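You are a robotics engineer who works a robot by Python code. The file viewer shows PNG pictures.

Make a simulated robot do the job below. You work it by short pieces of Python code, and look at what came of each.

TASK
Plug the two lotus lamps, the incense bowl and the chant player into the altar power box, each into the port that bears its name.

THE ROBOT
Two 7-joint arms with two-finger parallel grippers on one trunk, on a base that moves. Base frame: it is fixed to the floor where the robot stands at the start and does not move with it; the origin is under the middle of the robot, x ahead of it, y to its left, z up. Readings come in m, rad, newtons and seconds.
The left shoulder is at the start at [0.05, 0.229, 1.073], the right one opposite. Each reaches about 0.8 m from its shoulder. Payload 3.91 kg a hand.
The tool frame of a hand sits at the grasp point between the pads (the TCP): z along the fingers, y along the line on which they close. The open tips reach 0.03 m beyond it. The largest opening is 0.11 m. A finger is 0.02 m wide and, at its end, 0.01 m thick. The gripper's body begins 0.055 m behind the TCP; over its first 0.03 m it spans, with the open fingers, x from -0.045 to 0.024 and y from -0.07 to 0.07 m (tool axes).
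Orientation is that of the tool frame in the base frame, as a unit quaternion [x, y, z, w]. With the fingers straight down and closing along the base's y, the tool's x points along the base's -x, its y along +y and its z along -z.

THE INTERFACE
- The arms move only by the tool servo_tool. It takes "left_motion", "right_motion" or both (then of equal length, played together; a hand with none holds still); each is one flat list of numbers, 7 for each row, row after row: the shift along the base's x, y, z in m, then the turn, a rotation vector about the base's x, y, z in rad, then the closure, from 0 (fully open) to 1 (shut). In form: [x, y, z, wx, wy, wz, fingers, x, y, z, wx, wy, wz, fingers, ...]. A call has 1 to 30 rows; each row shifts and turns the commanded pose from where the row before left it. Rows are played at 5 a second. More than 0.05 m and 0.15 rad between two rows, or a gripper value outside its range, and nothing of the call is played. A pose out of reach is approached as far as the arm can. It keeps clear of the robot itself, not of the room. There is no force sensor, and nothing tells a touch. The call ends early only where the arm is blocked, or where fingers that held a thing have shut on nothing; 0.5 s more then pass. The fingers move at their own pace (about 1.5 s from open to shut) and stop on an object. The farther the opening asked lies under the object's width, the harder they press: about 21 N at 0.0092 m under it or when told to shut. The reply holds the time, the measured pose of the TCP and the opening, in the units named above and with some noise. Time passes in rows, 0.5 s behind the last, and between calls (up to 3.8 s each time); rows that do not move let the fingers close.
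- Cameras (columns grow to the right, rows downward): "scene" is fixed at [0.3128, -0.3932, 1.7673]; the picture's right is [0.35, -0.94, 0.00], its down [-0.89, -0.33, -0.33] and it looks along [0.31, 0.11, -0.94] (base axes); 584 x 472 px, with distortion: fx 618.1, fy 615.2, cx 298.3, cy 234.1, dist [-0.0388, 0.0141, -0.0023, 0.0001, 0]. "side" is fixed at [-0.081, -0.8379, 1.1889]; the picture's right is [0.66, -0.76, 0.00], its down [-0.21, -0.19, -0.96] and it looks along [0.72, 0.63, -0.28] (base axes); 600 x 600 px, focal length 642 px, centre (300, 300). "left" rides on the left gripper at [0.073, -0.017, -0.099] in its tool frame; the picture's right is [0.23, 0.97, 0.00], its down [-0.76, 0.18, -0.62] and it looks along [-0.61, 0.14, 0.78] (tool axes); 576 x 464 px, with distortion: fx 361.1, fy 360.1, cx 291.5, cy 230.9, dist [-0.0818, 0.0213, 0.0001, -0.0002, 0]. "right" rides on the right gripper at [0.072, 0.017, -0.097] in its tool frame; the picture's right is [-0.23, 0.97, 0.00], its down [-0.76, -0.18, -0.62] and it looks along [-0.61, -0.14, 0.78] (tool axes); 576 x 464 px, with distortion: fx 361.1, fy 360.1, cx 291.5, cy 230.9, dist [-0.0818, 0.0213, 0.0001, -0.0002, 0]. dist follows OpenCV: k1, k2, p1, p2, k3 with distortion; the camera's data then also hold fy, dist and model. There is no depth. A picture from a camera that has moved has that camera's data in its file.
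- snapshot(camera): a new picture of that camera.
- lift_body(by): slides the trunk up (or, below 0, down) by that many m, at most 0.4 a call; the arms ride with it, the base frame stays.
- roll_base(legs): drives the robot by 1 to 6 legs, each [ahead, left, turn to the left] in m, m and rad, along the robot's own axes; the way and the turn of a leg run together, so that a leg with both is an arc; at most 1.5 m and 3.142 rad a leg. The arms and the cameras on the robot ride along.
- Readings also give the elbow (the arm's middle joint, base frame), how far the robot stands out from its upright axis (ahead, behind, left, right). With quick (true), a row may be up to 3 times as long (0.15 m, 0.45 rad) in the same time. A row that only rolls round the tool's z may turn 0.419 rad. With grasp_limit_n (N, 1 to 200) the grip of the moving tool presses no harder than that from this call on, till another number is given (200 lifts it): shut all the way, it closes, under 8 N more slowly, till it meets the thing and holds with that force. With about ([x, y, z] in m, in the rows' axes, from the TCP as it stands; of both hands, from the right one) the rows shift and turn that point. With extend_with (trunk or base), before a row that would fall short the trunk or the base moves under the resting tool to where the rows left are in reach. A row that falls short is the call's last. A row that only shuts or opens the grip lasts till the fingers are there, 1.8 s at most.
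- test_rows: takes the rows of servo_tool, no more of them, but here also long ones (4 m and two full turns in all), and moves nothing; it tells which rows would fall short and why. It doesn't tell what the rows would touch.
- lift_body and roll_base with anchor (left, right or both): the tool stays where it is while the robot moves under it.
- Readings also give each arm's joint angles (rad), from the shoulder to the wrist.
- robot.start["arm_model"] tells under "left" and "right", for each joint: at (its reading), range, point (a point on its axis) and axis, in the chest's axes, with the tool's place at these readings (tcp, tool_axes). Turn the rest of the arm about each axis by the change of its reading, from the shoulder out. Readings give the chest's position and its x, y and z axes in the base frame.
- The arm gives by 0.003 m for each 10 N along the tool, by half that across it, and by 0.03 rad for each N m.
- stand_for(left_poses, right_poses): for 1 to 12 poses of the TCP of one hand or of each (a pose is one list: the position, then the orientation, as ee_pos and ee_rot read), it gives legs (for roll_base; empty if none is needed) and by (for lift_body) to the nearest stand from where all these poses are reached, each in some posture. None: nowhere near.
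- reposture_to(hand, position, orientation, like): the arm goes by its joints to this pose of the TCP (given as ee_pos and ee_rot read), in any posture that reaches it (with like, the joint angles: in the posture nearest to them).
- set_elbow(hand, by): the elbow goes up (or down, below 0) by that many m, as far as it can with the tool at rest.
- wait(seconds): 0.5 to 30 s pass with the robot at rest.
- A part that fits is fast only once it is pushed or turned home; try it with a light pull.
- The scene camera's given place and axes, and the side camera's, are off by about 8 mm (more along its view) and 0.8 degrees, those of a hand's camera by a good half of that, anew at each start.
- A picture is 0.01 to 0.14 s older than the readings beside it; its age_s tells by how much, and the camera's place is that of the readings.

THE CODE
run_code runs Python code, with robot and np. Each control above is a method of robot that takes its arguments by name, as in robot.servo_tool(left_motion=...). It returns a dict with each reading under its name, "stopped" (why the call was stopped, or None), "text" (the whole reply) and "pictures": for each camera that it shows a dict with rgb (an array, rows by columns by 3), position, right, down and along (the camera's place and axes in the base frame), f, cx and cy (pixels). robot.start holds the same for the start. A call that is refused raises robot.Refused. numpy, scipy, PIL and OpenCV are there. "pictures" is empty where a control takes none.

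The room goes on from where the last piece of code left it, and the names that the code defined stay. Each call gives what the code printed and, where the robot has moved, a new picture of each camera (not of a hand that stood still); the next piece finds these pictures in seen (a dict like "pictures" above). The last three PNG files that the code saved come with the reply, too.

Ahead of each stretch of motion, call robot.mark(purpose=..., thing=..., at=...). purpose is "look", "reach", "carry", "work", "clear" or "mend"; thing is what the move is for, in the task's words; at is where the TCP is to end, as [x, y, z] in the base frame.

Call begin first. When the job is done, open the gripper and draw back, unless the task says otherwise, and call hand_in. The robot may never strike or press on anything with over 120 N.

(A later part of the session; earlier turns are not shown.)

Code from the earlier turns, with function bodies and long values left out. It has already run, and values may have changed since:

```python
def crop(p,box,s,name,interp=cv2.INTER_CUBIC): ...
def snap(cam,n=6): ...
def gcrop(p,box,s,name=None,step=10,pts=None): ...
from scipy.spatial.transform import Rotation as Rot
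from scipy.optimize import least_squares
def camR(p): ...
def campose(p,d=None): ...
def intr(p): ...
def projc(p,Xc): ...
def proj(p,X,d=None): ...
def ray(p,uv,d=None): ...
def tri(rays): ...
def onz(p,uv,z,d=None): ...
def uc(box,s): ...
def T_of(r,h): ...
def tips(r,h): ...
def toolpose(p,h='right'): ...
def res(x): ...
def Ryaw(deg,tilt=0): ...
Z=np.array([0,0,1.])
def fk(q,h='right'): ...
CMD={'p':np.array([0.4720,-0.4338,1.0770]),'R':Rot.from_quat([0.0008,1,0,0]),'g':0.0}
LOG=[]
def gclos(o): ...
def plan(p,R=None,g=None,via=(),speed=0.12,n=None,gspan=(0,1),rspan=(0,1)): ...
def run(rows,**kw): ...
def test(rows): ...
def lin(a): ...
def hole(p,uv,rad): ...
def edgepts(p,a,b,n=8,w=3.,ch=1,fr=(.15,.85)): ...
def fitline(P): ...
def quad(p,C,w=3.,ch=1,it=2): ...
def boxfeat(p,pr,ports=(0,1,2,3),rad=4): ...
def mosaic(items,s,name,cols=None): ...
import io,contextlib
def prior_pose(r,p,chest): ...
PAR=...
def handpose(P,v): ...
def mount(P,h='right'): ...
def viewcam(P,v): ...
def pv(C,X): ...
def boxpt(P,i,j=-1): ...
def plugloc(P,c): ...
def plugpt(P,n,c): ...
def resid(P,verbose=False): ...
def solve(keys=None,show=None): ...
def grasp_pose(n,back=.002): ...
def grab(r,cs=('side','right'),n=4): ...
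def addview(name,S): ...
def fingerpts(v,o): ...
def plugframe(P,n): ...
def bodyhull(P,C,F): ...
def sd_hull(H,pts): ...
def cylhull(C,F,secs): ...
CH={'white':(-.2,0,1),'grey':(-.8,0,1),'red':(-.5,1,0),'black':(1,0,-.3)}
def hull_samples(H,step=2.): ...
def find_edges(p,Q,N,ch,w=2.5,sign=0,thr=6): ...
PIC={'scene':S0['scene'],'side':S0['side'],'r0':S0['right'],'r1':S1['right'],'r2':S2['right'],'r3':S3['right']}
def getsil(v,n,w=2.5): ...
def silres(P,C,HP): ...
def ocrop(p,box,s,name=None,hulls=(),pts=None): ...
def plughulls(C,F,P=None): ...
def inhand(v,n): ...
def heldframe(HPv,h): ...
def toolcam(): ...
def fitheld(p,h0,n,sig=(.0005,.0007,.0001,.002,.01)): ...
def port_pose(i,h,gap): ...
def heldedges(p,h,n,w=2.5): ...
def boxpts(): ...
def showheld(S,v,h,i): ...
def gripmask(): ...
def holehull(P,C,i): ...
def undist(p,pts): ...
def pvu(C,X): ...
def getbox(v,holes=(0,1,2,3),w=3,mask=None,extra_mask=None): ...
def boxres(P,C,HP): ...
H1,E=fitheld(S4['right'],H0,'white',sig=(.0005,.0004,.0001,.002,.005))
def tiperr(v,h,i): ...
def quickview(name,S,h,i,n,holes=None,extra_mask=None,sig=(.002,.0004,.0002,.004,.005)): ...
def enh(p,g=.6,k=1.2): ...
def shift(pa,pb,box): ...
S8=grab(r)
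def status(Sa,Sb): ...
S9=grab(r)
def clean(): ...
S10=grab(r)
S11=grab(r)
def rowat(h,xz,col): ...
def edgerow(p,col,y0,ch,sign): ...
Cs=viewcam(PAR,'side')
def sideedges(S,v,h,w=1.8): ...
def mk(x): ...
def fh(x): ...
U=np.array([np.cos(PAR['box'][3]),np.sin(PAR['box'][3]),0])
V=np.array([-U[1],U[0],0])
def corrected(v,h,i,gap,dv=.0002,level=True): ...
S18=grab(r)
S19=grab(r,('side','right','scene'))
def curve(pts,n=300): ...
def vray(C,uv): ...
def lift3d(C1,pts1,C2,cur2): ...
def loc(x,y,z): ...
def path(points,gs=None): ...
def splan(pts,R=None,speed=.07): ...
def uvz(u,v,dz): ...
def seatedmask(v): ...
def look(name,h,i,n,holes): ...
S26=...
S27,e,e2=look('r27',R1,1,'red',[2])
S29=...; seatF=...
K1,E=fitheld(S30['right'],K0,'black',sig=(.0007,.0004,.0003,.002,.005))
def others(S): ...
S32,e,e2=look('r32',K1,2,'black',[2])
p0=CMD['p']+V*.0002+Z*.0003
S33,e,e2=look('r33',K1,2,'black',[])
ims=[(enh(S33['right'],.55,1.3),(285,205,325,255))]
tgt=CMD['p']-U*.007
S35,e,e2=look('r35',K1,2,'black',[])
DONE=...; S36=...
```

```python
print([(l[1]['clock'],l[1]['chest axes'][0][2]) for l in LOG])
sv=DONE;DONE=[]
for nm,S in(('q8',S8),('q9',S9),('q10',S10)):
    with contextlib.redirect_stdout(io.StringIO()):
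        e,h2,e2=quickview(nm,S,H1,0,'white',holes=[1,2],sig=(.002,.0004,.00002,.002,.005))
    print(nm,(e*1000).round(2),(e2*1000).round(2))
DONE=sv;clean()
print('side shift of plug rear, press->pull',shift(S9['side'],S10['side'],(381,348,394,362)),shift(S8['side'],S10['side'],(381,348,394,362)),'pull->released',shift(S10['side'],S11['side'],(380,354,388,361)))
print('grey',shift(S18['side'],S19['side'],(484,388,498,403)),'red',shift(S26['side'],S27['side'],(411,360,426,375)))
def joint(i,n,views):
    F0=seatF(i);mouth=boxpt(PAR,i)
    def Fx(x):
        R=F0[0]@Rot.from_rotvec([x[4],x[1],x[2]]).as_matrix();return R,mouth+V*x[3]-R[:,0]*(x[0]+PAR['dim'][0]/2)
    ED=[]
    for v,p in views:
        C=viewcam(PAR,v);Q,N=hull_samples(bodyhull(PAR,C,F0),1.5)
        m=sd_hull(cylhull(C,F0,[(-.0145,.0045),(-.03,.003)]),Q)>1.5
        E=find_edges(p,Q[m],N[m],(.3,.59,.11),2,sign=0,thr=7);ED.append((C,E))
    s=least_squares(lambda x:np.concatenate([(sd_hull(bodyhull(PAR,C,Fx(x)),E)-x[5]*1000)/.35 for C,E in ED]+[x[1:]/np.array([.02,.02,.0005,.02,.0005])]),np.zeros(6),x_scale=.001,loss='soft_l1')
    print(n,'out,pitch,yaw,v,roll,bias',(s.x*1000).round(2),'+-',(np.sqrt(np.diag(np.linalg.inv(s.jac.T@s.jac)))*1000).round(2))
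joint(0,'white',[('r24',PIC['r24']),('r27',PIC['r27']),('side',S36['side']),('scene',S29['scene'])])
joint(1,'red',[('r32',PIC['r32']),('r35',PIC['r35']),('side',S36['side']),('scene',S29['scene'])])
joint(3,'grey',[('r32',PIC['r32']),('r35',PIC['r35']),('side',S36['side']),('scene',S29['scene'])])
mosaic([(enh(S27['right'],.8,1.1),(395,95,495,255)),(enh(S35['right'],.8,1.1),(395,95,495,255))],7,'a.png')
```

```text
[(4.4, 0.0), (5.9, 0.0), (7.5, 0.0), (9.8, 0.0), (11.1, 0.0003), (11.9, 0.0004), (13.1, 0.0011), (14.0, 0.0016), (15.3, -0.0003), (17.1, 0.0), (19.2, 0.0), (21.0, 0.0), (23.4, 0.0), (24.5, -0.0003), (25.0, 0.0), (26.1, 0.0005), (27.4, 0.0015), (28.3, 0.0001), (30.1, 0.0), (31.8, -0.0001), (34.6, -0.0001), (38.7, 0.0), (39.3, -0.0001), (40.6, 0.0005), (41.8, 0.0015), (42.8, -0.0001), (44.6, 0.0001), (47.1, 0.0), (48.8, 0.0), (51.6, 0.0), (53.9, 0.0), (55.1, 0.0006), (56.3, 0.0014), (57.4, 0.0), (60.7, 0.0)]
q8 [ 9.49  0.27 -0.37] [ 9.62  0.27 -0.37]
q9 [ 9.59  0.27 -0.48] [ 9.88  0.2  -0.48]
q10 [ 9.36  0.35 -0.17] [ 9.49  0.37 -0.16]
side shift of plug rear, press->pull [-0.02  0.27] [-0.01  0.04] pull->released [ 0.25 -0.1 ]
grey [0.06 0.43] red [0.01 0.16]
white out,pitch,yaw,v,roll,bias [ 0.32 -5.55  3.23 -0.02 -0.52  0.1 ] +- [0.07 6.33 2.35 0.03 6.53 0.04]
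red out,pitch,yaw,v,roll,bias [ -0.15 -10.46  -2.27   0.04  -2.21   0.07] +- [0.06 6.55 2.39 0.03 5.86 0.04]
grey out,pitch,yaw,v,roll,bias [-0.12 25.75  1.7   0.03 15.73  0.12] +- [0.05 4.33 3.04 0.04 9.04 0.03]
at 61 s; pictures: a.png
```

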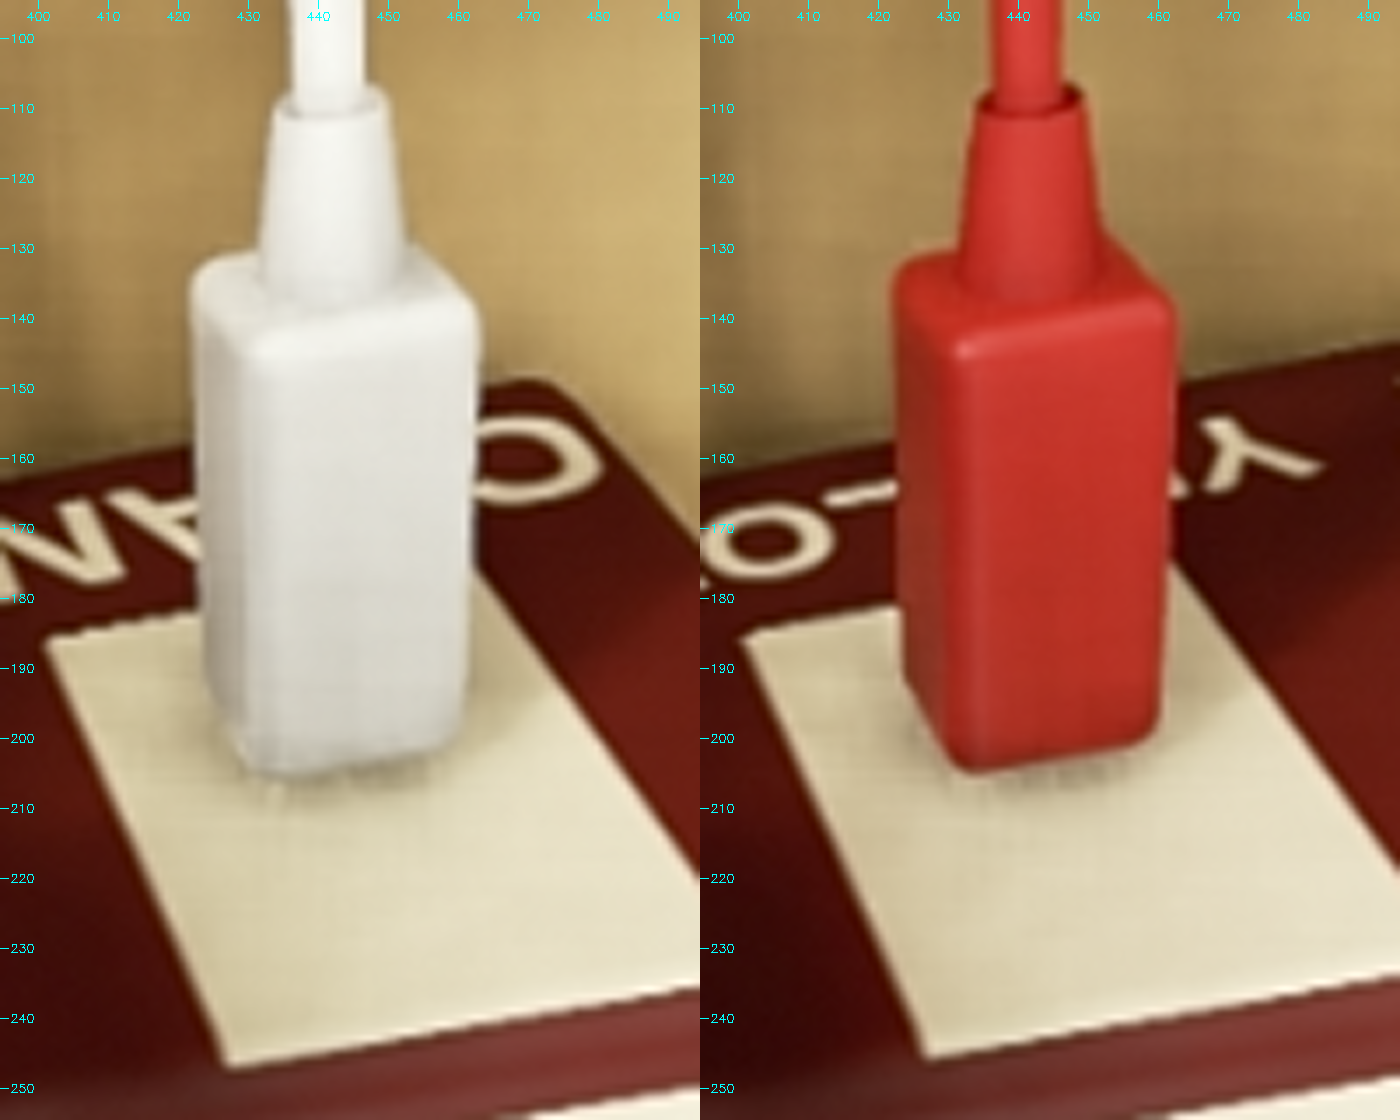

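Request:
hand_in()

```text
Handed in.
```

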